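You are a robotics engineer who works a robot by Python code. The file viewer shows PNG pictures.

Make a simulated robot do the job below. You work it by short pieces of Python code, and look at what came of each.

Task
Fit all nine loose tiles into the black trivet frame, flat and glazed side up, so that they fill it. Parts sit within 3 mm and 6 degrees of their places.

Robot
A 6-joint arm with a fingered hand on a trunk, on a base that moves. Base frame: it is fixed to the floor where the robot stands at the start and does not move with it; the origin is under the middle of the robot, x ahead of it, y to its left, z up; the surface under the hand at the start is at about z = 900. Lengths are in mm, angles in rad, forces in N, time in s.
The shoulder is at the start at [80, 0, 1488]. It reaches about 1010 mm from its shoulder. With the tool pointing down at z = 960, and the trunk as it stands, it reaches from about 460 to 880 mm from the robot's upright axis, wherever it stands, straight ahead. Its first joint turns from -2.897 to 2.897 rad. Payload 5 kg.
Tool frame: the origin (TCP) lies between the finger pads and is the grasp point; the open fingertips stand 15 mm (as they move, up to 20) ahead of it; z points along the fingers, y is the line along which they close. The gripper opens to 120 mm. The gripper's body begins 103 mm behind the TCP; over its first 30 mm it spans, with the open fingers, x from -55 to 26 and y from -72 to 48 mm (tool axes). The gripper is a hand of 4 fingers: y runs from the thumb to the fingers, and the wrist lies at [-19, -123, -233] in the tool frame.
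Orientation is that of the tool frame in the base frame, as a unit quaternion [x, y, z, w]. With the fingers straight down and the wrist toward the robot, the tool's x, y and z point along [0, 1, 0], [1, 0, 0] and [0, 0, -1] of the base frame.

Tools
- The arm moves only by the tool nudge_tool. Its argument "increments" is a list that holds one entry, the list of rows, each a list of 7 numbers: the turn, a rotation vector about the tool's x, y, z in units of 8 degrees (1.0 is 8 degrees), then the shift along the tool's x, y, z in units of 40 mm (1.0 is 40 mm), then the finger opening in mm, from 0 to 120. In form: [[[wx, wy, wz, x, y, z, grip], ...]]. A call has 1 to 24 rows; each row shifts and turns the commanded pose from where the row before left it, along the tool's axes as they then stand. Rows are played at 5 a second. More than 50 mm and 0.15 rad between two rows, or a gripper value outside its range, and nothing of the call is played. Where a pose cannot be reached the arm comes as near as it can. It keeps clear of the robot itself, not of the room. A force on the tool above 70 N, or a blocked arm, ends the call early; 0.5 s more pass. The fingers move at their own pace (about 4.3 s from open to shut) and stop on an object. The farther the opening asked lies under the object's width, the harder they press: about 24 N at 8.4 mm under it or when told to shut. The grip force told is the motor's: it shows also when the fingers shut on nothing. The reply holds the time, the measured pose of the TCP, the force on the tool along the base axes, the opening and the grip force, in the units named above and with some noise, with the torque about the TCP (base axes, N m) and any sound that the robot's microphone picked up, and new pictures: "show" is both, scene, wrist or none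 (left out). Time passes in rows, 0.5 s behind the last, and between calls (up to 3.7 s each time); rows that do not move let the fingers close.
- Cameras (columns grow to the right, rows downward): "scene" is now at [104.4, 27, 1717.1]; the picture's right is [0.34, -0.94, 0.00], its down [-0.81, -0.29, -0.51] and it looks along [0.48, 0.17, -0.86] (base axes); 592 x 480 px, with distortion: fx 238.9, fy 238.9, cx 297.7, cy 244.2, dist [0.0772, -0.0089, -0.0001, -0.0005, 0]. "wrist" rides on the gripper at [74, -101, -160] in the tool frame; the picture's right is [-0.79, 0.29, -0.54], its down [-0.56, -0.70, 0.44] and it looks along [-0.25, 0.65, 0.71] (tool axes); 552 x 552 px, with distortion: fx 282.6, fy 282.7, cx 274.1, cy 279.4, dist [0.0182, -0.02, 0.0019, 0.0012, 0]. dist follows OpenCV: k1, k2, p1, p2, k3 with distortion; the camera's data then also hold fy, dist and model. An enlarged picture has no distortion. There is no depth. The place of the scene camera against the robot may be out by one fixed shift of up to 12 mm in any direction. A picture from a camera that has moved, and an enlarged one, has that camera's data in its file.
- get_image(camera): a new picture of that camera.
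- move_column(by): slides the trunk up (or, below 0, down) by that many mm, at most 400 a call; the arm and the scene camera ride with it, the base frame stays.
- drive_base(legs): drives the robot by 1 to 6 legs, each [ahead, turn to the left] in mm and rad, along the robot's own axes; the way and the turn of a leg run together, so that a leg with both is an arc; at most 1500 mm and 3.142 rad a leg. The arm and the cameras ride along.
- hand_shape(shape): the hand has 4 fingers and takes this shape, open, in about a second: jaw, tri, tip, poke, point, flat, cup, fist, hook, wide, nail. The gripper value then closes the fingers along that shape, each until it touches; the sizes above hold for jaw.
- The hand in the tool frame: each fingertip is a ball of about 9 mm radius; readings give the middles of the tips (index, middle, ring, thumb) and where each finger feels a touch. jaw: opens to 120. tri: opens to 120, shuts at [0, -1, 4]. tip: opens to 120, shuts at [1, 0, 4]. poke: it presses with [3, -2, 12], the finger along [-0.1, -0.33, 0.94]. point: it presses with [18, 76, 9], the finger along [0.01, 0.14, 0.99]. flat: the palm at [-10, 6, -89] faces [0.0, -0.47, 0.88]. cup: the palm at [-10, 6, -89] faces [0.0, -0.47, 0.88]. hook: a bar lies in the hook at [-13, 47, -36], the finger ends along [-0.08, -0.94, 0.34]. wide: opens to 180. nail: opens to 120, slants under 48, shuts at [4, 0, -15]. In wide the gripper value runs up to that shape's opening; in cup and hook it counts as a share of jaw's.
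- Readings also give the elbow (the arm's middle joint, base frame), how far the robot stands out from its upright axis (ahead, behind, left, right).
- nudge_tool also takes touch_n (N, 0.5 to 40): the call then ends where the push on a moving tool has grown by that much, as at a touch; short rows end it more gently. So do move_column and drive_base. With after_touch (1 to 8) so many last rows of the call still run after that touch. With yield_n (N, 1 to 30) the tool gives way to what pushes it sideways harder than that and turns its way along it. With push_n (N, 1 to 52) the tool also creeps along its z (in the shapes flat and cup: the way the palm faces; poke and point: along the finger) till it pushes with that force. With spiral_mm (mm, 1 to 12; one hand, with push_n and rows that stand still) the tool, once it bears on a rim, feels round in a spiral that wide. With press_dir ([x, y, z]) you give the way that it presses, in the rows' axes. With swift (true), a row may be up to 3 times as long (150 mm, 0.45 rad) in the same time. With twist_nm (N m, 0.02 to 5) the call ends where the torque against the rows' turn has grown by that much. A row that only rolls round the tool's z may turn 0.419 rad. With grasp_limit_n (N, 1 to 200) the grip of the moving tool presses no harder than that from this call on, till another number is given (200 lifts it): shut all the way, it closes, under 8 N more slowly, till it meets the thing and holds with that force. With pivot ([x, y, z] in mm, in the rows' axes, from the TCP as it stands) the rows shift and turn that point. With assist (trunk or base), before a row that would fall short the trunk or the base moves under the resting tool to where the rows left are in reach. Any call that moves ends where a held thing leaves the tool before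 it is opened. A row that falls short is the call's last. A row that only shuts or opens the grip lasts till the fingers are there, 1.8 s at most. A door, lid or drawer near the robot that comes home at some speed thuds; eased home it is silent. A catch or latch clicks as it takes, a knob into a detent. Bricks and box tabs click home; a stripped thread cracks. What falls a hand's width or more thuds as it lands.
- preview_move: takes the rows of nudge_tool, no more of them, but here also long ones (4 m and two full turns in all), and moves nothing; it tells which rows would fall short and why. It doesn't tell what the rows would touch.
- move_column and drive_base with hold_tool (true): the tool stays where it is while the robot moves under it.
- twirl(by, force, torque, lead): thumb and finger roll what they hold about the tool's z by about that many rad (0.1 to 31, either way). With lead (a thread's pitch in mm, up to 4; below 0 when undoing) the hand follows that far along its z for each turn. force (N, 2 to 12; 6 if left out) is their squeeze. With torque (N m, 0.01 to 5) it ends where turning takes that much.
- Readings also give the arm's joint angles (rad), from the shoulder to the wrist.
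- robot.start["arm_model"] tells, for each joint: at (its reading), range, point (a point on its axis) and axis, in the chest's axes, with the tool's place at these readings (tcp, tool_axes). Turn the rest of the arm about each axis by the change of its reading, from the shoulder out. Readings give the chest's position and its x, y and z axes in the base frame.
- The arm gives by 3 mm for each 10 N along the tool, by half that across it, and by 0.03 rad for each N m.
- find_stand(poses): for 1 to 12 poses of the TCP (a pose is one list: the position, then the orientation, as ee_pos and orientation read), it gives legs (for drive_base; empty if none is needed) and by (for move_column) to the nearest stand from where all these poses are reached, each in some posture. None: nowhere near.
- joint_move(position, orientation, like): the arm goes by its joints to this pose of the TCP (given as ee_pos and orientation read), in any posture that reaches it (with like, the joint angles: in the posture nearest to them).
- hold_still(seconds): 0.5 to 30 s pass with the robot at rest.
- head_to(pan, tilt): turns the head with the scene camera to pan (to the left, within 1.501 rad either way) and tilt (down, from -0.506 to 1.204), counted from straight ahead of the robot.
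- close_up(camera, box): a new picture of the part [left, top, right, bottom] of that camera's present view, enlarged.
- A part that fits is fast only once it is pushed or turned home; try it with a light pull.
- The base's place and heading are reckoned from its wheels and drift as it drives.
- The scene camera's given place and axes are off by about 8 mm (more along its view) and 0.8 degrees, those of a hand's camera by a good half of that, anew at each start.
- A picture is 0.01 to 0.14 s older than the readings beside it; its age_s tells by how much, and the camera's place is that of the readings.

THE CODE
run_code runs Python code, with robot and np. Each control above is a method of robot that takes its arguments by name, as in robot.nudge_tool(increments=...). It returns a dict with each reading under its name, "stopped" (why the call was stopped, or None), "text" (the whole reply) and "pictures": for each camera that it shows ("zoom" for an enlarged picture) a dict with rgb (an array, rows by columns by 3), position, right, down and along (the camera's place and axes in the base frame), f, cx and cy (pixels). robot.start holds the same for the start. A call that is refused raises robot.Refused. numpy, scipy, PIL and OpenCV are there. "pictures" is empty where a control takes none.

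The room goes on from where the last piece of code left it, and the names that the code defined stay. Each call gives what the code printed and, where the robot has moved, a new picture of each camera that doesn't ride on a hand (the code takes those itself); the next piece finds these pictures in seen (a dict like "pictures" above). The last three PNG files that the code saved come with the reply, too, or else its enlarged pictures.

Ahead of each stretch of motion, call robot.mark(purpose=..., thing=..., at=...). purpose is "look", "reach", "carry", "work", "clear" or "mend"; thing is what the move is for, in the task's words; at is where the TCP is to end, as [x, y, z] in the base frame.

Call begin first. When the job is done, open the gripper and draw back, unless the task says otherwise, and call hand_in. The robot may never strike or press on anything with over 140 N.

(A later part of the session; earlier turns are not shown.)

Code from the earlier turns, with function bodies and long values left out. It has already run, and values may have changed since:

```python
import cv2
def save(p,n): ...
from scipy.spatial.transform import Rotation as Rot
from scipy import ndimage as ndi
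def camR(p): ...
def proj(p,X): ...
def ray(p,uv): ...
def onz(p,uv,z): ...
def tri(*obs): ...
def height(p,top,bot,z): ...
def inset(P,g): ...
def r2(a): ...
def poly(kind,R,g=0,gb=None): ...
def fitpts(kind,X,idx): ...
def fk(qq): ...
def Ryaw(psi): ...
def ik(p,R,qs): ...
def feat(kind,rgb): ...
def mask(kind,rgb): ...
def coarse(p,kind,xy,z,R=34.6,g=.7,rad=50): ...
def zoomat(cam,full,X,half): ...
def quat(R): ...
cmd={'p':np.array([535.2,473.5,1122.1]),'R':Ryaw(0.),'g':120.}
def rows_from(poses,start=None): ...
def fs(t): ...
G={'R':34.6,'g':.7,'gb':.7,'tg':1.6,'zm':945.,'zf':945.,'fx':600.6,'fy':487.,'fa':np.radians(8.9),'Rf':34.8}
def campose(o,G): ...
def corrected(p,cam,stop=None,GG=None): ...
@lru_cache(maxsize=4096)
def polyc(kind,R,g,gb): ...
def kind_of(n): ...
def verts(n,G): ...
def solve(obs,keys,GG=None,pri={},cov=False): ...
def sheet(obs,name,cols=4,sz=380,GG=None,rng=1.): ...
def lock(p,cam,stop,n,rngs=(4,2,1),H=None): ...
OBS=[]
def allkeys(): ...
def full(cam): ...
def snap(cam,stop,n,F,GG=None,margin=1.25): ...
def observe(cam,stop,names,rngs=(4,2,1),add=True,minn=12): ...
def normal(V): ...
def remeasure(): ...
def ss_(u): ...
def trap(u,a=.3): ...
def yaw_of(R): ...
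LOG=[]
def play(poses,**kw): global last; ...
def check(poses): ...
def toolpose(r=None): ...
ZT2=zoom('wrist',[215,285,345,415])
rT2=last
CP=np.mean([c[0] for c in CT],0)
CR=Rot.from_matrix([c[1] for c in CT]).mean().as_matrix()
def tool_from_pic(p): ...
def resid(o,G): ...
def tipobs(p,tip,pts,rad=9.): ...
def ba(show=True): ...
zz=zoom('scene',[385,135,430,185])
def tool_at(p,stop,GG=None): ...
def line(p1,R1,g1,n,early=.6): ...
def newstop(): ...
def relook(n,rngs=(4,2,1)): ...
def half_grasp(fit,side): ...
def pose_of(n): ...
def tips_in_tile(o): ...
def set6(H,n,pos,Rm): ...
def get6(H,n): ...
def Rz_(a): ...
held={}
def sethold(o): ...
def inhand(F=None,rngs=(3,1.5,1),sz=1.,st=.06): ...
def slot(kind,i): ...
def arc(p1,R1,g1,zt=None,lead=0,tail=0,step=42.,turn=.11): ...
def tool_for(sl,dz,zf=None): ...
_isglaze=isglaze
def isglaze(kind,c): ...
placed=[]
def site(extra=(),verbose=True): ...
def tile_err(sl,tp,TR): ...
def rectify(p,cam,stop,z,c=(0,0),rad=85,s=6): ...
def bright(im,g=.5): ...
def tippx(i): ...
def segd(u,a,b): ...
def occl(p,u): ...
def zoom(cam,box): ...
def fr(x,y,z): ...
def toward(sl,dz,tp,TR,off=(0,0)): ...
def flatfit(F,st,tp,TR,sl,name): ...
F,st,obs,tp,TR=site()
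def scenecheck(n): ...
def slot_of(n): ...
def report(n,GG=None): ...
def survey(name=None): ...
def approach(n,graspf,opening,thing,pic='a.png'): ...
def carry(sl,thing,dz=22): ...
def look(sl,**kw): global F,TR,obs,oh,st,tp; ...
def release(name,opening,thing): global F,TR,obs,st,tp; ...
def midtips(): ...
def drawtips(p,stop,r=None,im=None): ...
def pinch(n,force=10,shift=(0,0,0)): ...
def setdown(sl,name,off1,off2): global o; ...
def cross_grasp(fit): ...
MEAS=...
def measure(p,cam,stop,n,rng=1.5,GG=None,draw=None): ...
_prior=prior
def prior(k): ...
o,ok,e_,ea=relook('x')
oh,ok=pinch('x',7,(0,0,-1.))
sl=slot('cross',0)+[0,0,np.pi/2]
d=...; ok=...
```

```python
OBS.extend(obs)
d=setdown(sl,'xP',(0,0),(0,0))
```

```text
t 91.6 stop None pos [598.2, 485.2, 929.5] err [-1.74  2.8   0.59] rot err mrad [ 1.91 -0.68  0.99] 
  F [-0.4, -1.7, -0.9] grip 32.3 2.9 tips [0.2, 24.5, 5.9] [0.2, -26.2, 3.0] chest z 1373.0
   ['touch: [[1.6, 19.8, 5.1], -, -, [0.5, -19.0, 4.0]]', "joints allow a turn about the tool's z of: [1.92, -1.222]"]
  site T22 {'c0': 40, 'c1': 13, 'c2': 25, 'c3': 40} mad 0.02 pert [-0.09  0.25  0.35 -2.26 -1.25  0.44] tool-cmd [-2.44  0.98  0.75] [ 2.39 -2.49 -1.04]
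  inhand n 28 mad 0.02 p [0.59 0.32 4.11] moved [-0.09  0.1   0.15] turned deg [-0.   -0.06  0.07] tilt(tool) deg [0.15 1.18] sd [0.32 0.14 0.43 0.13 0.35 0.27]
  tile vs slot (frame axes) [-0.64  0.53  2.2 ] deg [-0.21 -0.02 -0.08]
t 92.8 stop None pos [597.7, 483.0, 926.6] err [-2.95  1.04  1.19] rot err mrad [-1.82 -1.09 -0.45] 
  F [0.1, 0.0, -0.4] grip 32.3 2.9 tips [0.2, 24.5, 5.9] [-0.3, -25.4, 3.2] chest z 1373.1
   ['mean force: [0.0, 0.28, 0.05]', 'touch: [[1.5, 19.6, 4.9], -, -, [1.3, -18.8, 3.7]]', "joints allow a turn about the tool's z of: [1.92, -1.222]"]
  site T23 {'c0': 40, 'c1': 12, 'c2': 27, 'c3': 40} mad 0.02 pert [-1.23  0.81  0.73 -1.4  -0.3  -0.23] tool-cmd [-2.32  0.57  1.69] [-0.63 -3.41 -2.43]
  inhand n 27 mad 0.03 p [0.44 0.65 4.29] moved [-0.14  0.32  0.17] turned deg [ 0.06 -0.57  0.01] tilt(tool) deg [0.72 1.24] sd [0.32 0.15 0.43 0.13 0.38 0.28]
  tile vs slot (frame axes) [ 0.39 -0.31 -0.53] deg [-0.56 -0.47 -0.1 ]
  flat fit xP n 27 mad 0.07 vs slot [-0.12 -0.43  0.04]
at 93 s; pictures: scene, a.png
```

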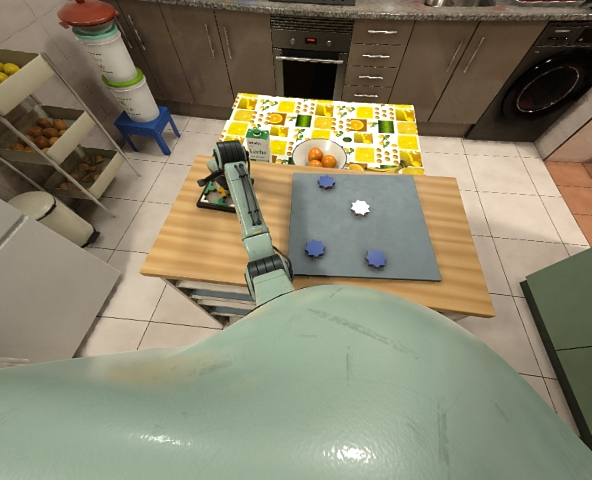

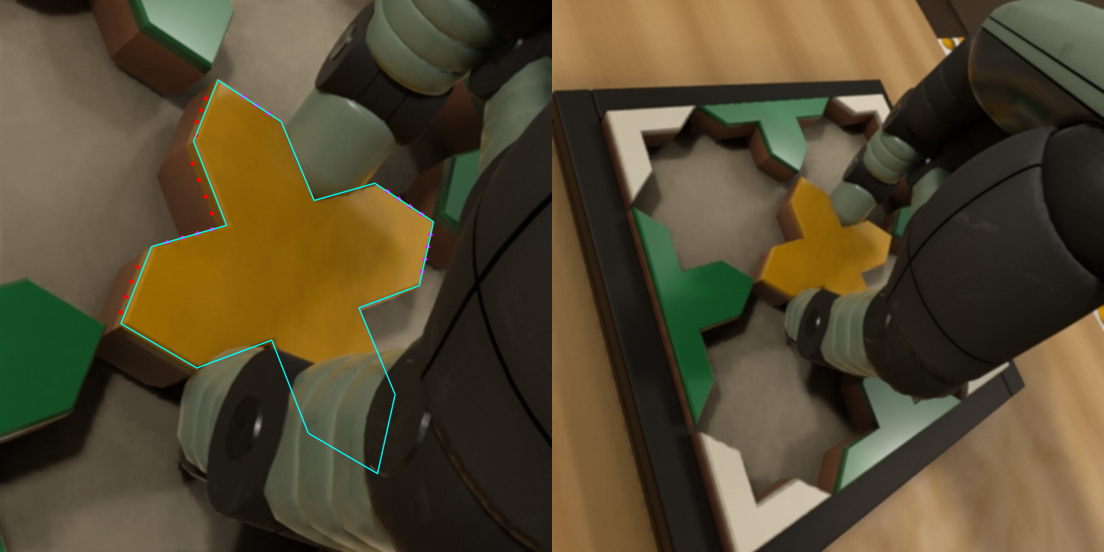

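```python
d=release('xP',48,'yellow cross tile')
def relook(n,rngs=(4,2,1)):
    F=full('wrist');p=snap('wrist','none',n,F);H=dict(G);o=lock(p,'wrist','none',n,rngs,H)
    ks=[n+'_x',n+'_y',n+'_a']
    if len(o['e'])>=14:
        for _ in range(2):
            sd=solve([o],ks+['zm'],H,{'zm':(G['zm'],.8)});o=measure(p,'wrist','none',n,.8,H)
    o['fit']=np.array([H[k] for k in ks]+[H['zm']])
    mad=np.median(np.abs(resid(o,H))) if len(o['e']) else 9
    tp,TR=tool_from_pic(F);d=o['fit']-[*pose_of(n),G['zm']];o['H']=H
    print('  relook',n,'n',len(o['e']),'mad %.2f'%mad,'d',d*[1,1,57.3,1],'tool-cmd',tp-cmd['p'],'tile in tool',TR.T@(o['fit'][[0,1,3]]-tp))
    return o,(len(o['e'])>=14 and mad<.2 and np.hypot(*d[:2])<5),tp-cmd['p'],yaw_of(TR)-yaw_of(cmd['R'])
def tips_in_tile(o):
    tp,TR=tool_from_pic(o['pic'])
    for i in (0,3):
        X=tp+TR@np.array(last['fingertips'][i]);v=r2(-o['fit'][2])@(X[:2]-o['fit'][:2]);print('  tip r %.1f'%np.hypot(*v),'angle %.1f'%(np.degrees(np.arctan2(v[1],v[0]))%45),'over top %.1f'%(X[2]-o['fit'][3]))
def sethold(o):
    tp,TR=tool_from_pic(o['pic']);held['n']=o['n'][0]+'H'
    held['p']=TR.T@(o['fit'][[0,1,3]]-tp);held['R']=TR.T@Rz_(o['fit'][2])
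SG=np.array([.2,-.8,5.1]);TILT=Rot.from_rotvec([-np.radians(1.),0,0]).as_matrix()
def star_grasp(fit,near):
    psi=fit[2]+np.pi/8;psi+=np.round((near-psi)/(np.pi/4))*np.pi/4;R=Ryaw(psi)@TILT
    return np.array([fit[0],fit[1],fit[3] if len(fit)>3 else G['zm']])-R@SG,R
print('tip heights',[(Ryaw(0)@TILT@v)[2] for v in ([0,36,5.4],[0,-36,3.])])
def approach_star(n,near,opening=65):
    if not scenecheck(n): print('tile not where expected');return None
    tgt,R=star_grasp(pose_of(n),near)
    P=arc(tgt+[0,0,21],R,opening,zt=985,lead=2,tail=1)
    if len(P)<24: P.append(P[-1])
    if not check(P): return None
    robot.mark(purpose='reach',thing='blue star tile',at=tgt.tolist())
    if play(P)['stopped']: return None
    global SV
    SV=survey('s.png')[1]
    o,ok,e_,ea=relook(n)
    if ok:
        tgt,R=star_grasp(o['fit'],near)
        r=play(line(tgt-e_,Rz_(-ea)@R,opening,5),touch_n=4)
        o,ok,e_,ea=relook(n);tips_in_tile(o);ok=ok and not r['stopped']
    im=drawtips(o['pic'],'none');measure(o['pic'],'wrist','none',n,1,o['H'],im);save(im,'a.png')
    return o if ok else None
if np.abs(d).max()<1.: o=approach_star('s3',np.radians(10))
```

```text
t 94.2 stop None pos [597.7, 482.4, 926.3] err [-2.95  0.44  0.89] rot err mrad [-1.82 -1.09 -0.45] 
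  F [0.0, 0.1, -0.2] grip 47.3 0.0 tips [0.3, 33.1, 5.3] [-0.1, -33.8, 3.3] chest z 1373.0
   ['mean force: [0.0, 0.39, 0.12]', "joints allow a turn about the tool's z of: [1.92, -1.222]"]
  site T24 {'c0': 40, 'c2': 26, 'c3': 40} mad 0.01 pert [-0.15 -0.06  0.79  0.39  0.88 -0.54] tool-cmd [-2.35  0.53  0.93] [ 0.46 -2.3  -1.99]
  flat fit xP n 35 mad 0.05 vs slot [-0.38 -0.69  0.04]
tip heights [np.float64(-4.770890922102307), np.float64(-3.6278297172113803)]
  scene s3 n 56 mad 0.09 d [0.1  0.06 0.02]
17 rows: every row is in reach
t 97.7 stop None pos [472.1, 96.2, 953.0] err [-1.76 -0.56  0.95] rot err mrad [-2.   -3.87  5.86] 
  F [1.4, 0.0, 1.2] grip 62.3 0.1 tips [0.1, 41.2, 5.1] [-0.3, -42.1, 2.7] chest z 1373.0
   ["joints allow a turn about the tool's z of: [0.698, -1.047]"]
  survey corners [40, 40, 40, 40] pert [ 1.4  -0.99  0.66  1.02  1.52  0.09]
    hP1 57 mad 0.14 [-0.23 -0.48 -0.03]
    hP3 54 mad 0.09 [-0.65 -0.1   0.27]
    hP2 55 mad 0.08 [ 0.9   0.23 -0.08]
    hP0 56 mad 0.10 [-0.61  0.27 -0.13]
    xP 47 mad 0.07 [-0.25 -0.69 -0.05]
  relook s3 n 34 mad 0.04 d [ 0.97 -0.78  0.05  0.6 ] tool-cmd [-1.01 -1.8   0.4 ] tile in tool [ 1.03  0.75 25.93]
t 99.1 stop None pos [475.9, 97.8, 932.2] err [0.06 0.02 0.94] rot err mrad [-1.93 -3.85  1.25] 
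  F [0.7, 0.2, -0.3] grip 62.3 0.0 tips [0.1, 41.2, 5.1] [-0.3, -42.1, 2.7] chest z 1373.0
   ["joints allow a turn about the tool's z of: [0.873, -1.222]"]
  relook s3 n 30 mad 0.03 d [-0.73  0.15  0.06  1.17] tool-cmd [-1.29  0.48  2.19] tile in tool [-1.03 -2.37  6.28]
  tip r 43.5 angle 23.7 over top 2.2
  tip r 39.8 angle 21.2 over top 2.7
at 99 s; pictures: scene, r.png, s.png, a.png
```

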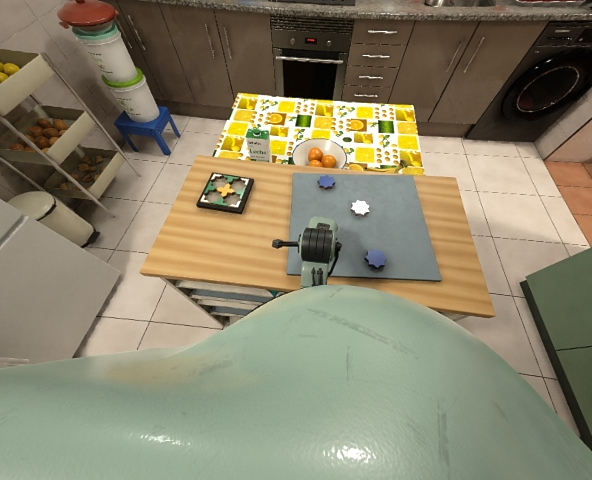

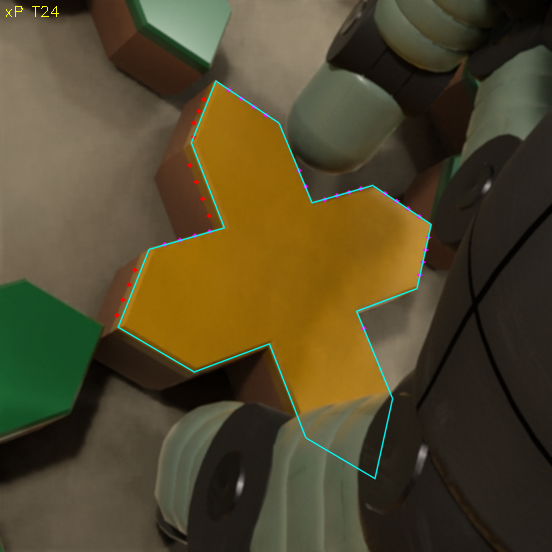

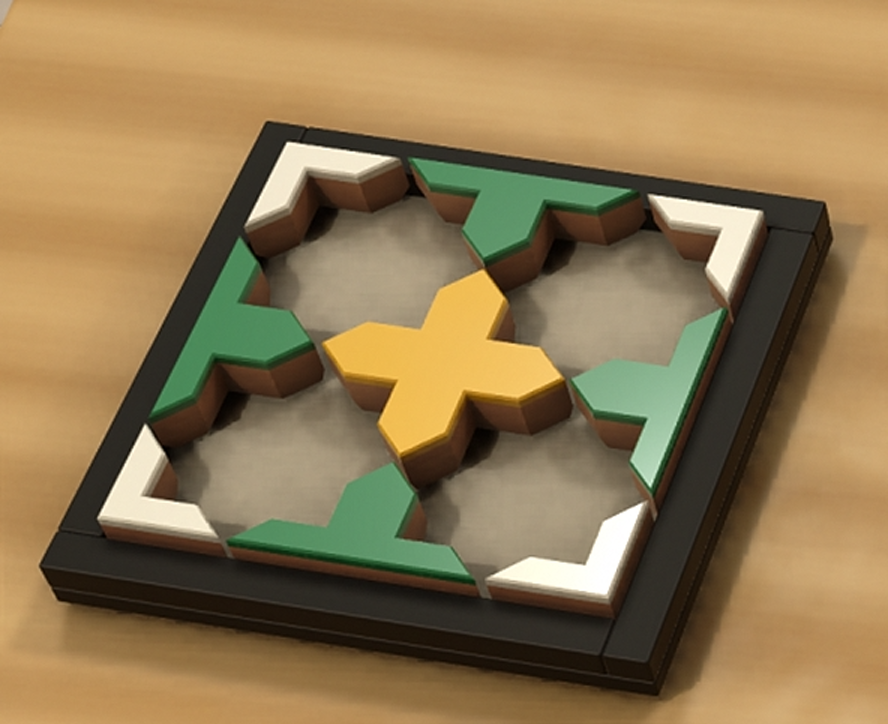

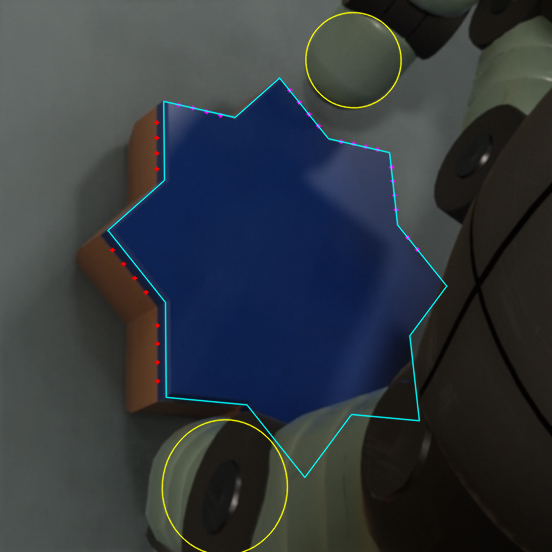

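```python
def sdist(P,Q):
    A=Q;B=np.roll(Q,-1,0);AB=B-A
    t=np.clip(((P[:,None]-A)*AB).sum(-1)/(AB*AB).sum(-1),0,1);d=np.linalg.norm(P[:,None]-A-t[...,None]*AB,axis=-1).min(1)
    ins=np.array([cv2.pointPolygonTest(Q.astype(np.float32),(float(x),float(y)),False)>0 for x,y in P]);return np.where(ins,-d,d)
def gaps(v,i,H):
    S=poly('star',G['R'],G['g'])@r2(v[2]).T+v[:2];out={}
    for n in [f'c{i}']+[m for m in placed if m!=f'sP{i}']:
        Q=verts(n,H)[:,:2];d=np.r_[sdist(S,Q),sdist(Q,S)]
        if d.min()<6: out[n]=d
    return out
from scipy.optimize import minimize
def best_star(i,H):
    s=slot('star',i);f=lambda u:np.log(np.exp(-5*np.concatenate(list(gaps(s+u*[1,1,1/30],i,H).values()))).sum())
    u=minimize(f,np.zeros(3),method='Nelder-Mead',options={'initial_simplex':np.vstack([np.zeros(3),.3*np.eye(3)]),'xatol':.02,'fatol':.01}).x;v=s+u*[1,1,1/30]
    print('  star',i,'offset',r2(-G['fa'])@u[:2],'%.2f deg'%np.degrees(u[2]/30),{k:round(float(d.min()),2) for k,d in gaps(v,i,H).items()});return v
for i in range(4): best_star(i,SV)
def centre_shift(o):
    tp,TR=tool_from_pic(o['pic']);s=o['fit'][[0,1,3]]-tp-TR@SG
    return s if (abs(s[2])>.5 or np.hypot(*s[:2])>1.5) else np.zeros(3)
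oh,ok=pinch('s3',8,centre_shift(o))
im=drawtips(oh['pic'],'none');measure(oh['pic'],'wrist','none',oh['n'],1,oh['H'],im);save(cv2.resize(im,None,fx=1.5,fy=1.5),'a.png')
```

```text
star 0 offset [-0.21 -0.29] -0.11 deg {'c0': 0.75, 'hP1': 1.17, 'hP0': 1.64, 'xP': 0.8}
  star 1 offset [-0.04 -0.31] 0.26 deg {'c1': 0.85, 'hP1': 1.23, 'hP2': 1.61, 'xP': 0.81}
  star 2 offset [-0.17 -0.08] 0.41 deg {'c2': 1.07, 'hP3': 1.33, 'hP2': 0.91, 'xP': 1.3}
  star 3 offset [-0.34 -0.16] -0.14 deg {'c3': 0.85, 'hP3': 0.8, 'hP0': 0.81, 'xP': 1.29}
t 100.9 stop None pos [475.9, 97.7, 931.0] err [1.5  1.27 0.96] rot err mrad [-1.93 -3.85  1.25] 
  F [0.9, 0.5, 0.3] grip 50.1 8.4 tips [-0.1, 34.4, 5.2] [-0.5, -35.1, 2.9] chest z 1373.0
   ['mean force: [-0.13, -0.03, -0.23]', 'touch: [[0.3, 27.2, 3.9], -, -, [0.0, -27.8, 3.5]]', "joints allow a turn about the tool's z of: [0.873, -1.222]"]
  relook s3 n 23 mad 0.04 d [-0.71  0.33 -0.24  1.06] tool-cmd [-1.18  0.37  0.72] tile in tool [ 0.49 -0.84  3.75]
  tip r 35.3 angle 21.6 over top -0.7
  tip r 34.3 angle 24.2 over top 0.1
  inhand n 23 mad 0.02 p [ 0.35 -0.6   4.11] moved [-0.14  0.24  0.36] turned deg [-0.32 -0.1  -0.04] tilt(tool) deg [0.08 0.91] sd [0.38 0.18 0.51 0.21 0.37 0.38]
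at 101 s; pictures: scene, a.png
```

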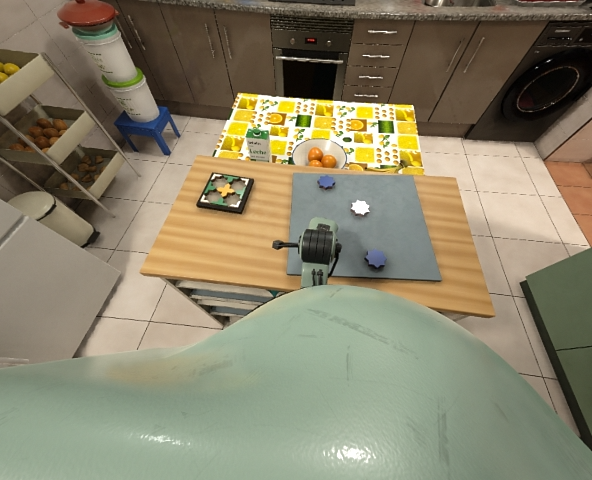

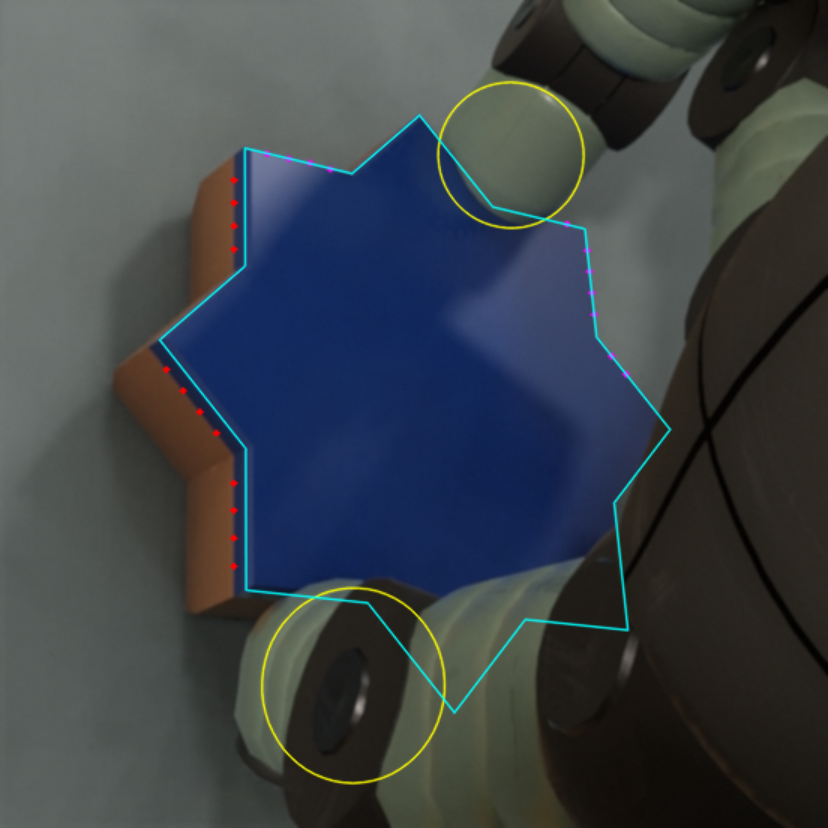

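```python
def star_slot(i,near=np.radians(31)):
    v=best_star(i,SV);psi=yaw_of(tool_for(v,0)[1]);v[2]+=np.round(((near-psi+np.pi)%(2*np.pi)-np.pi)/(np.pi/4))*np.pi/4;return v
sl=star_slot(2)
if ok and carry(sl,'blue star tile',21): ok,d,rv=look(sl)
```

```text
star 2 offset [-0.17 -0.08] 0.41 deg {'c2': 1.07, 'hP3': 1.33, 'hP2': 0.91, 'xP': 1.3}
18 rows: every row is in reach
t 104.7 stop None pos [625.6, 526.2, 949.8] err [-2.03  2.91  1.32] rot err mrad [-0.29  0.74  6.49] 
  F [0.1, 0.4, -1.2] grip 48.1 8.0 tips [-0.1, 34.4, 5.2] [0.8, -33.7, 3.4] chest z 1373.0
   ['touch: [[0.3, 28.4, 4.5], -, -, [-0.1, -27.3, 4.6]]', "joints allow a turn about the tool's z of: [1.047, -1.222]"]
  site T25 {'c1': 23, 'c3': 28} mad 0.01 pert [ 0.06 -1.27 -0.35 -0.56 -1.03  1.26] tool-cmd [-2.03  0.81  1.13] [-1.02 -0.57  5.87]
  inhand n 23 mad 0.01 p [ 0.2  -0.3   4.26] moved [-0.15  0.3   0.15] turned deg [ 0.17 -0.42 -0.22] tilt(tool) deg [0.5  1.08] sd [0.37 0.08 0.46 0.21 0.43 0.27]
  tile vs slot (frame axes) [-1.55  1.09 21.98] deg [-0.51 -0.11  0.55]
at 105 s; pictures: scene, a.png
```

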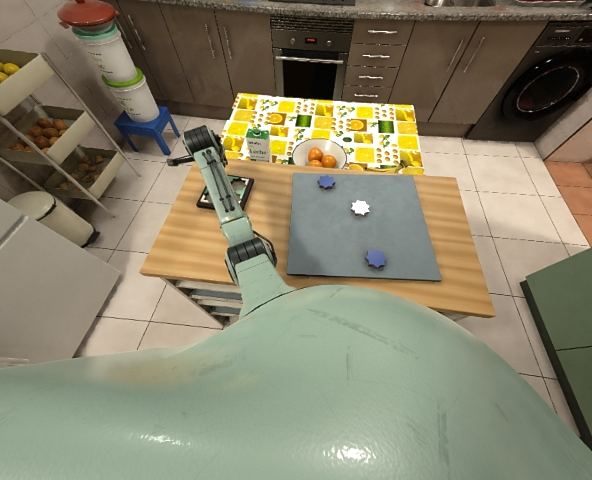

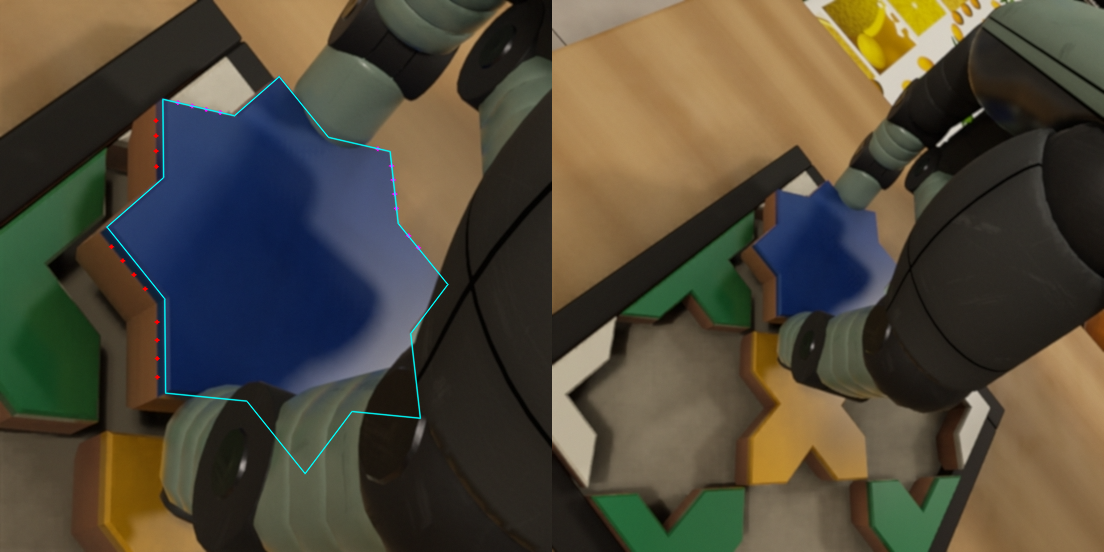

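```python
def t2px(X):
    d=np.array([G[f'wc{k}'] for k in range(6)]);Y=((np.asarray(X)-CP)@CR.T-d[:3])@Rot.from_rotvec(d[3:]*1e-3).as_matrix().T
    return Y[:,:2]/Y[:,2:]*282.6+[274.1,279.4]
_occl=occl
def occl(p,u):
    if 'hull' in p:
        v=(u-[p['cx'],p['cy']])/p['f']*282.6+[274.1,279.4]
        if any(cv2.pointPolygonTest(h,(float(v[0]),float(v[1])),True)>-2.5 for h in p['hull']): return True
    return _occl(p,u)
def site(holding=True,verbose=True):
    F=full('wrist');st=newstop();ks=[f'w{st}_{i}' for i in range(6)]
    for k in ks: G[k]=0.
    pri={k:(0,1.5 if i<3 else 2.) for i,k in enumerate(ks)}
    pics={n:snap('wrist',st,n,F) for n in ['c0','c1','c2','c3',*placed]};pics={n:p for n,p in pics.items() if p is not None}
    if holding:
        P=poly(kind_of(held['n']),G['R'],G['g']);hull=[t2px(np.c_[P,np.full(len(P),z)]@held['R'].T+held['p']).astype(np.float32) for z in(0,-4,-9,-13)]
        for p in pics.values(): p['hull']=hull
    for rng in (3.5,1.5,.8):
        obs=[measure(p,'wrist',st,n,rng) for n,p in pics.items()];obs=[o for o in obs if len(o['e'])>=6]
        kk=list(ks)
        if rng<3:
            for o in obs:
                if o['n'][0]!='c':
                    for c,s in zip('xya',(.25,.25,.005)): k=o['n']+'_'+c;kk.append(k);pri[k]=(SV.get(k,G[k]),s)
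        sd=solve(obs,kk,G,pri)
    tp,TR=tool_at(F,st)
    if verbose: print('  site',st,{o['n']:len(o['e']) for o in obs},'mad %.2f'%np.median(np.abs(np.concatenate([resid(o,G) for o in obs]))),'pert',np.array([G[k] for k in ks]),'tool-cmd',tp-cmd['p'],1e3*Rot.from_matrix(TR@cmd['R'].T).as_rotvec(),'\n   ',' '.join(f"{o['n']}{report(o['n'])}" for o in obs if o['n'][0]!='c'))
    return F,st,obs,tp,TR
ok,d,rv=look(sl)
p,R=toward(sl,16,tp,TR)
if ok:
    play(line(p,R,0,3,.6)+[(p,R,0)]*2,touch_n=3)
    ok,d,rv=look(sl)
```

```text
site T26 {'c1': 23, 'c3': 28, 'hP1': 47, 'hP3': 29, 'hP0': 21, 'xP': 21} mad 0.03 pert [ 0.43 -1.43 -0.52 -0.45  0.24  0.55] tool-cmd [-2.05  0.86  1.35] [-0.23  0.66  5.88] 
    hP1[-0.35 -0.55 -0.04] hP3[-0.73 -0.01  0.25] hP0[-0.62  0.18 -0.13] xP[-0.49 -0.84  0.07]
  inhand n 23 mad 0.01 p [ 0.16 -0.23  4.36] moved [-0.04  0.07  0.1 ] turned deg [-0.01 -0.05  0.02] tilt(tool) deg [0.56 1.07] sd [0.37 0.08 0.46 0.21 0.43 0.27]
  tile vs slot (frame axes) [-1.48  1.13 22.1 ] deg [-0.5  -0.08  0.53]
t 105.9 stop None pos [627.1, 524.4, 943.3] err [-2.18  2.04  0.92] rot err mrad [ 0.78 -3.65 -1.3 ] 
  F [0.1, -0.4, -1.0] grip 48.1 7.6 tips [-0.1, 34.4, 5.2] [0.8, -33.7, 3.4] chest z 1373.0
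   ['mean force: [-0.33, 0.04, -0.87]', 'touch: [[0.4, 28.0, 5.0], -, -, [-0.7, -27.1, 3.5]]', "joints allow a turn about the tool's z of: [1.047, -1.222]"]
  site T27 {'c1': 24, 'c3': 16, 'hP1': 46, 'hP3': 28, 'hP0': 20, 'xP': 27} mad 0.03 pert [ 0.18 -0.73  0.23 -0.6   0.84 -0.38] tool-cmd [-2.13  1.1   1.25] [ 1.51 -2.72  0.26] 
    hP1[-0.33 -0.57 -0.  ] hP3[-0.85 -0.01  0.36] hP0[-0.63  0.16 -0.14] xP[-0.52 -0.85  0.06]
  inhand n 23 mad 0.03 p [ 0.07 -0.15  4.5 ] moved [-0.09  0.09  0.13] turned deg [ 0.02 -0.19  0.05] tilt(tool) deg [0.74 1.1 ] sd [0.38 0.08 0.47 0.21 0.44 0.28]
  tile vs slot (frame axes) [ 0.09  0.21 15.77] deg [-0.07 -0.27 -0.37]
at 106 s; pictures: scene, a.png
```

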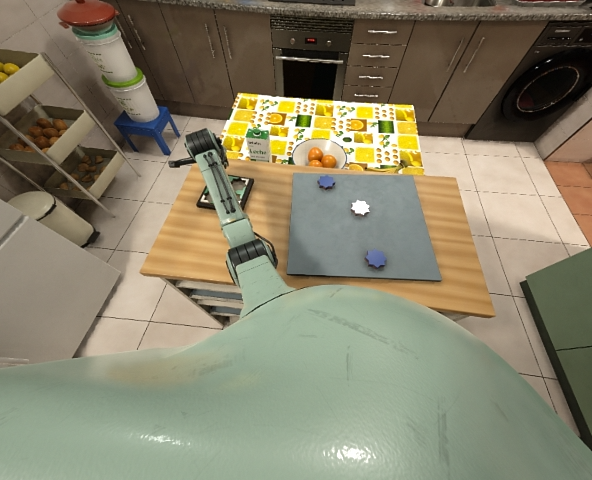

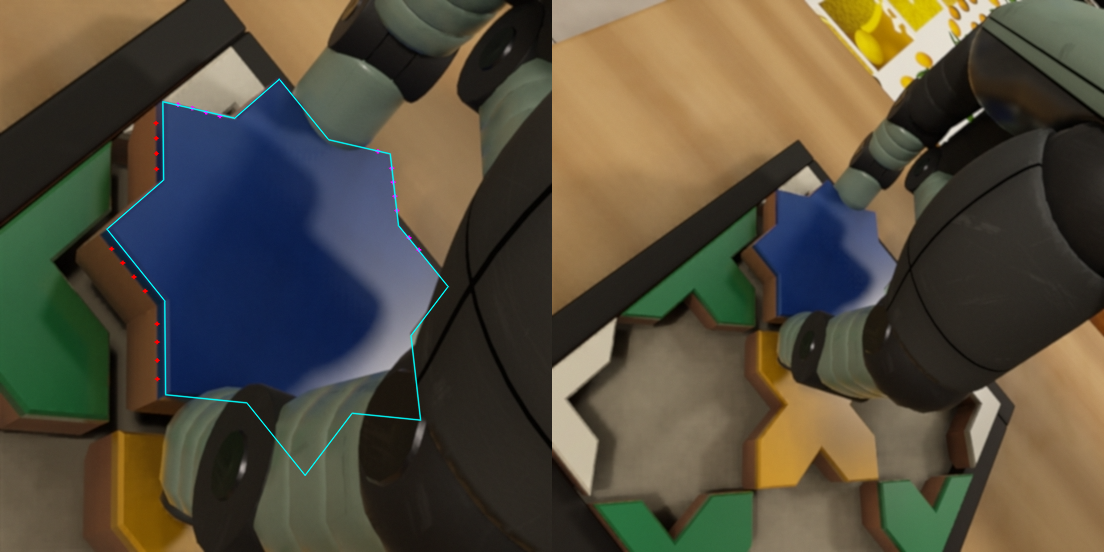

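```python
p,R=toward(sl,10.3,tp,TR);R=cmd['R']
play(line(p,R,0,4,.3)+[(p,R,0)]*2,touch_n=2.5)
ok,d,rv=look(sl)
save(cv2.resize(bright(zoom('wrist',[215,290,315,400])['rgb'],.7),None,fx=1.5,fy=1.5),'b.png')
```

```text
t 107.3 stop stopped in row 4: the force on the tool changed by as much as was asked; the commanded pose now lies on the row's line, as far along as the tool got pos [628.4, 523.7, 941.0] err [-0.84  1.57  4.09] rot err mrad [ 1.74 -1.9  -0.3 ] 
  F [0.1, 0.5, 0.5] grip 48.1 8.5 tips [-0.1, 34.4, 5.2] [0.8, -33.7, 3.4] chest z 1373.0
   ['touch: [[-0.3, 28.5, 5.5], -, -, [-0.4, -29.1, 3.9]]', "joints allow a turn about the tool's z of: [1.047, -1.222]", "stopped in row 4: the force on the tool changed by as much as was asked; the commanded pose now lies on the row's line, as far along as the tool got"]
  site T28 {'c1': 25, 'c3': 16, 'hP1': 46, 'hP3': 23, 'hP0': 20, 'xP': 26} mad 0.03 pert [-0.47  0.28 -0.57  0.02  1.3   0.37] tool-cmd [-1.82  1.19  4.26] [ 1.2  -1.14  0.38] 
    hP1[-0.35 -0.55 -0.01] hP3[-0.79 -0.    0.34] hP0[-0.63  0.21 -0.15] xP[-0.54 -0.76  0.04]
  inhand n 23 mad 0.02 p [-0.07 -0.06  4.61] moved [-0.14  0.08  0.12] turned deg [-0.05 -0.12 -0.17] tilt(tool) deg [0.87 1.05] sd [0.38 0.08 0.47 0.21 0.44 0.28]
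  tile vs slot (frame axes) [ 0.46 -0.06 13.19] deg [-0.17 -0.28 -0.2 ]
at 107 s; pictures: scene, a.png, b.png
```

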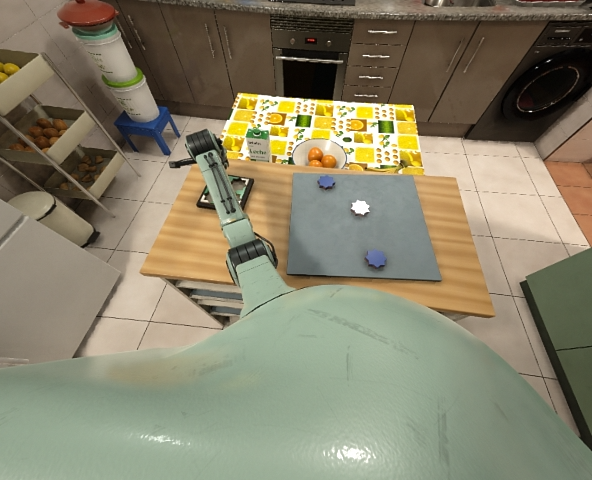

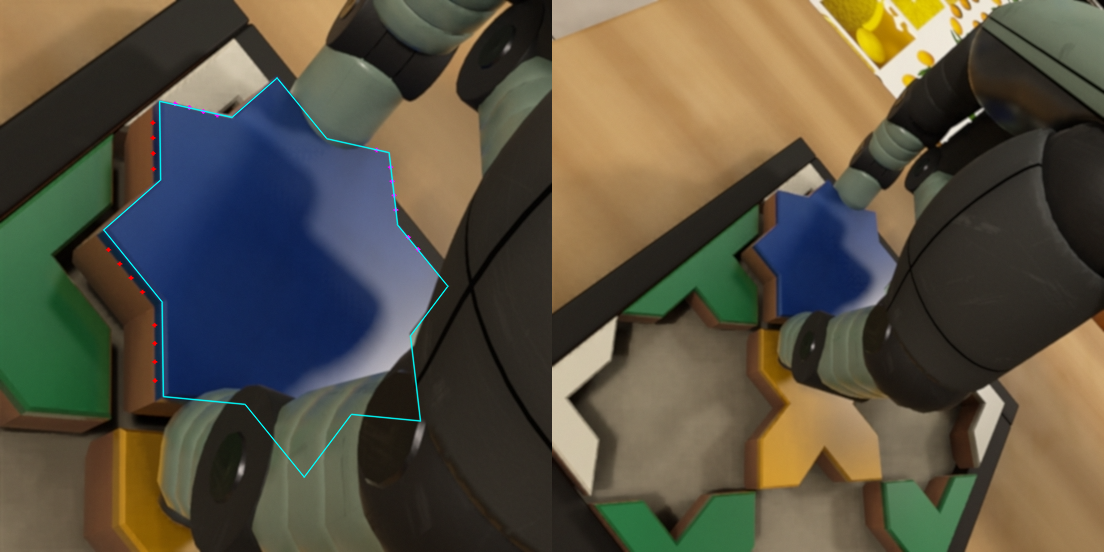

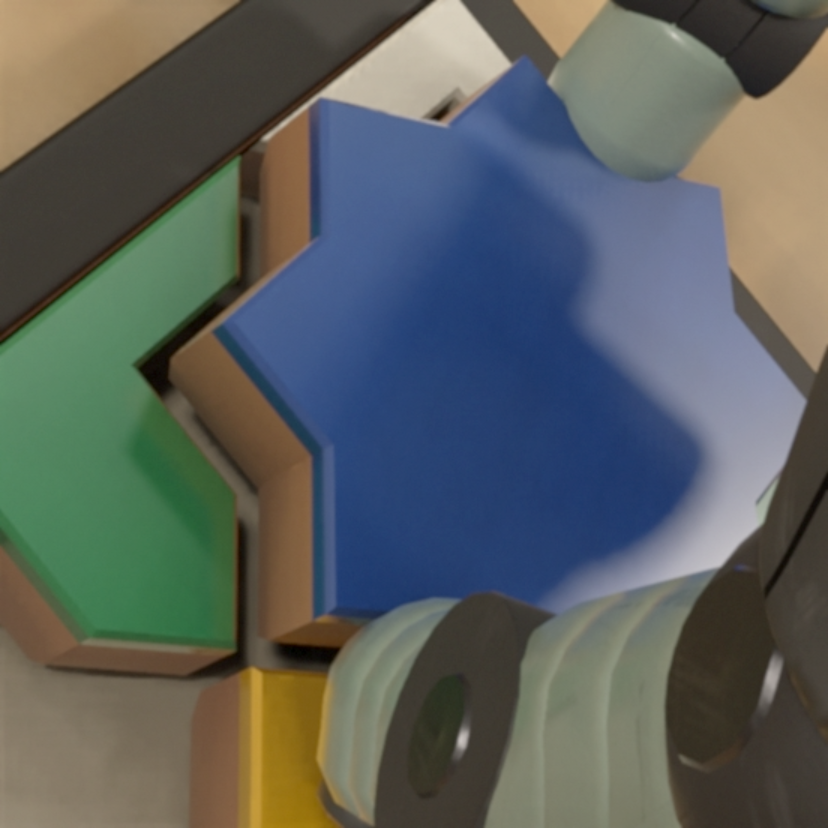

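```python
def onplane(p,uv,X0,nrm):
    d=ray(p,uv);return p['position']+d*(((X0-p['position'])@nrm)/(d@nrm))[:,None]
pc=corrected(zz,'scene','T2');tp2,TR2=tool_at(ZT2,'T2')
im=bright(zz['rgb'],.6)
for i in (0,3):
    X=tp2+TR2@np.array(rT2['fingertips'][i]);dd=X-pc['position'];dd/=np.linalg.norm(dd);e1=np.cross(dd,[0,0,1]);e1/=np.linalg.norm(e1);e2=np.cross(dd,e1)
    an=np.linspace(0,2*np.pi,60)[:,None];cv2.polylines(im,[np.round(proj(pc,X+9*(np.cos(an)*e1+np.sin(an)*e2))*8).astype(np.int32)],True,(255,255,0),1,cv2.LINE_AA,3)
save(cv2.resize(im[260:440,30:290],None,fx=4,fy=4,interpolation=cv2.INTER_CUBIC),'a.png')
print((onplane(pc,[(78,402),(66,386),(218,371)],tp2+TR2[:,0],TR2[:,0])-tp2)@TR2)
Zw=zoom('wrist',[205,295,315,405]);pc=corrected(Zw,'wrist',st);im=cv2.resize(bright(Zw['rgb'],.7),None,fx=2,fy=2,interpolation=cv2.INTER_CUBIC)
def dr(im,pc,V,col,s=2): cv2.polylines(im,[np.round(((proj(pc,V)+.5)*s-.5)*8).astype(np.int32)],True,col,1,cv2.LINE_AA,3)
P=poly('star',G['R'],G['g'])
for z_,col in((0,(0,255,255)),(-12.3,(255,0,0))): dr(im,pc,(np.c_[P,np.full(16,z_)]@held['R'].T+held['p'])@TR.T+tp,col)
for n in ['c2','hP2','hP3','xP']: dr(im,pc,verts(n,G),(255,255,255))
save(im,'b.png')
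save(cv2.resize(bright(zoom('scene',[205,160,255,200])['rgb'],.6),None,fx=1.5,fy=1.5),'c.png')
```

```text
[[  1.   -25.52  22.02]
 [  1.   -33.92  11.77]
 [  1.    32.43  20.68]]
at 107 s; pictures: a.png, b.png, c.png
```

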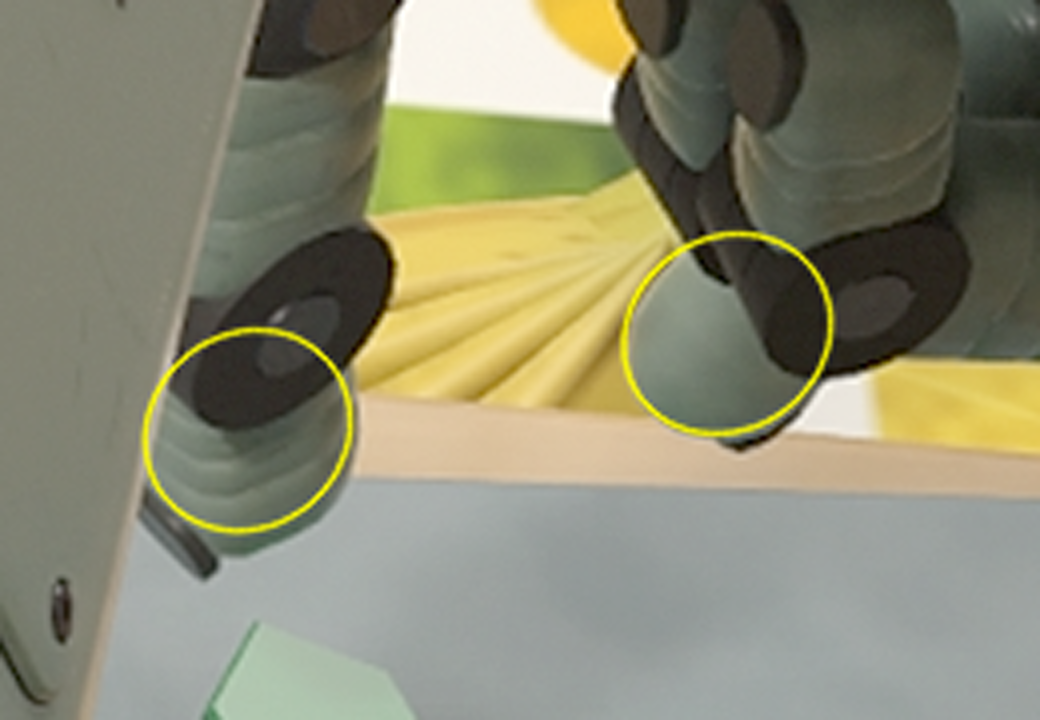

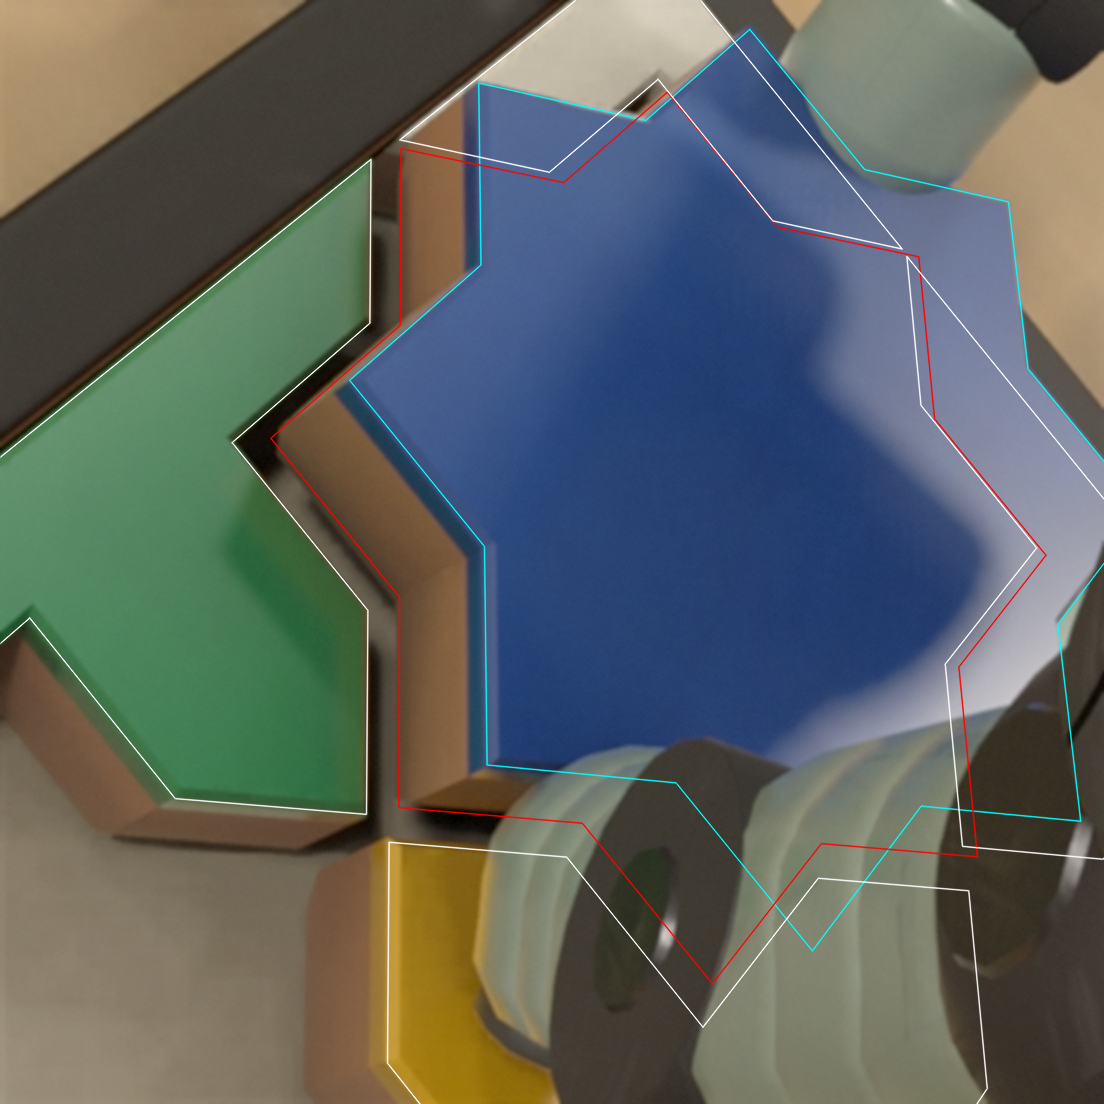

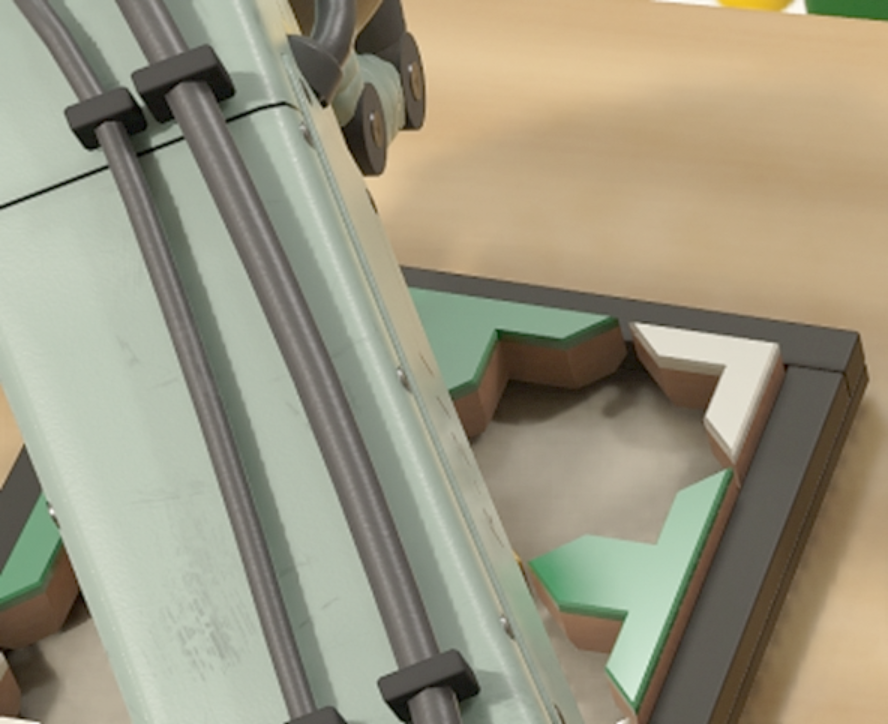

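```python
print([(r_['wrist_force'],r_['torque']) for r_ in LOG[-3:]])
rs=[robot.hold_still(seconds=.5) for _ in range(3)]
for r_ in rs: print(r_['ee_pos'],r_['wrist_force'],r_.get('mean force'),r_['torque'],[l for l in r_['text'].split('\n') if 'touch' in l or 'mean' in l])
tq=np.mean([r_['torque'] for r_ in rs+[LOG[-1]]],0);print('torque in tool axes',TR.T@tq*1000,'N mm; thumb contact would give',TR.T@np.cross(TR@[0,-34,15],[0,0,1.]),'per N')
```

```text
[([0.1, 0.4, -1.2], [0.02, -0.01, 0.03]), ([0.1, -0.4, -1.0], [0.0, -0.02, -0.01]), ([0.1, 0.5, 0.5], [0.01, 0.03, 0.01])]
[628.4, 523.7, 941.0] [0.1, -0.6, 1.0] [0.1, 0.45, 0.55] [-0.02, 0.04, 0.03] ['mean force: [0.1, 0.45, 0.55]', 'touch: [[0.2, 28.0, 4.6], -, -, [0.3, -28.9, 6.0]]']
[628.4, 523.7, 940.7] [0.3, -0.5, -0.1] [0.14, -0.15, 0.41] [0.0, 0.02, -0.01] ['mean force: [0.14, -0.15, 0.41]', 'touch: [[-0.2, 27.0, 4.6], -, -, [0.8, -28.1, 5.5]]']
[628.5, 523.7, 940.7] [-0.2, 0.2, 0.3] [-0.03, -0.33, -0.11] [-0.02, 0.05, 0.02] ['mean force: [-0.03, -0.33, -0.11]', 'touch: [[-1.1, 27.1, 5.9], -, -, [1.2, -27.5, 4.4]]']
torque in tool axes [ 33.96  11.92 -11.91] N mm; thumb contact would give [33.68  0.15  0.34] per N
at 109 s; pictures: scene
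```

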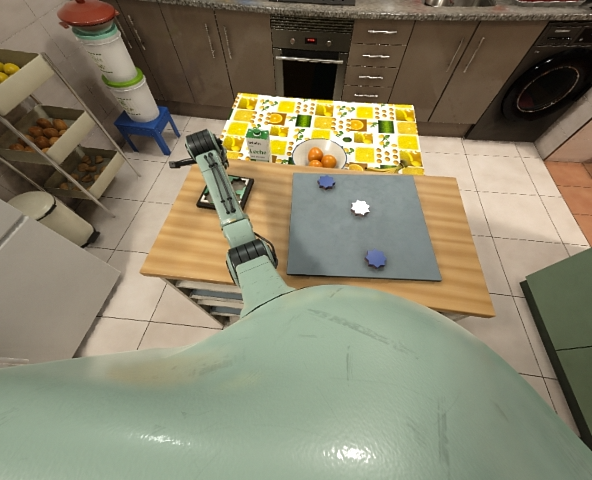

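```python
cmd['p']=cmd['p']+[0,0,2.75]
robot.mark(purpose='clear',thing='blue star tile',at=(cmd['p']+[0,0,30]).tolist())
p=cmd['p']+[0,0,.6]
play([(p,cmd['R'],0)]*3,grasp_limit_n=4)
ok,d,rv=look(sl)
if ok and np.hypot(*(d[:2]-[.2,.1]))<.8 and last['mean force'][2]<-.2:
    play([(cmd['p'],cmd['R'],60)])
    F,st,obs,tp,TR=site(False);G['sP2_x'],G['sP2_y'],G['sP2_a']=sl
    save(zoom('wrist',[180,270,350,440]),'b.png')
```

```text
t 109.9 stop None pos [628.3, 523.5, 941.2] err [-0.94  1.37  0.94] rot err mrad [ 0.76 -3.67  1.42] 
  F [-0.5, -1.0, -1.0] grip 50.6 4.0 tips [-0.1, 34.4, 5.2] [-0.4, -34.7, 2.6] chest z 1373.0
   ['mean force: [-0.05, 0.16, -0.84]', 'touch: [[0.1, 28.4, 4.5], -, -, [0.6, -27.9, 3.2]]', "joints allow a turn about the tool's z of: [1.047, -1.222]"]
  site T29 {'c1': 24, 'c3': 16, 'hP1': 46, 'hP3': 32, 'hP0': 20, 'xP': 28} mad 0.03 pert [ 0.54  0.   -0.11  0.27  0.7   1.28] tool-cmd [-1.34  0.44  1.03] [ 2.46 -2.58  0.26] 
    hP1[-0.35 -0.55 -0.01] hP3[-0.8   0.15  0.62] hP0[-0.65  0.14 -0.13] xP[-0.54 -0.75  0.05]
  inhand n 23 mad 0.02 p [-0.13 -0.14  4.48] moved [-0.06 -0.07 -0.13] turned deg [-0.08  0.24  0.81] tilt(tool) deg [0.61 0.97] sd [0.38 0.08 0.47 0.22 0.45 0.29]
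  tile vs slot (frame axes) [ 0.78 -0.96 13.45] deg [ 0.16 -0.29 -1.01]
at 110 s; pictures: scene, a.png
```

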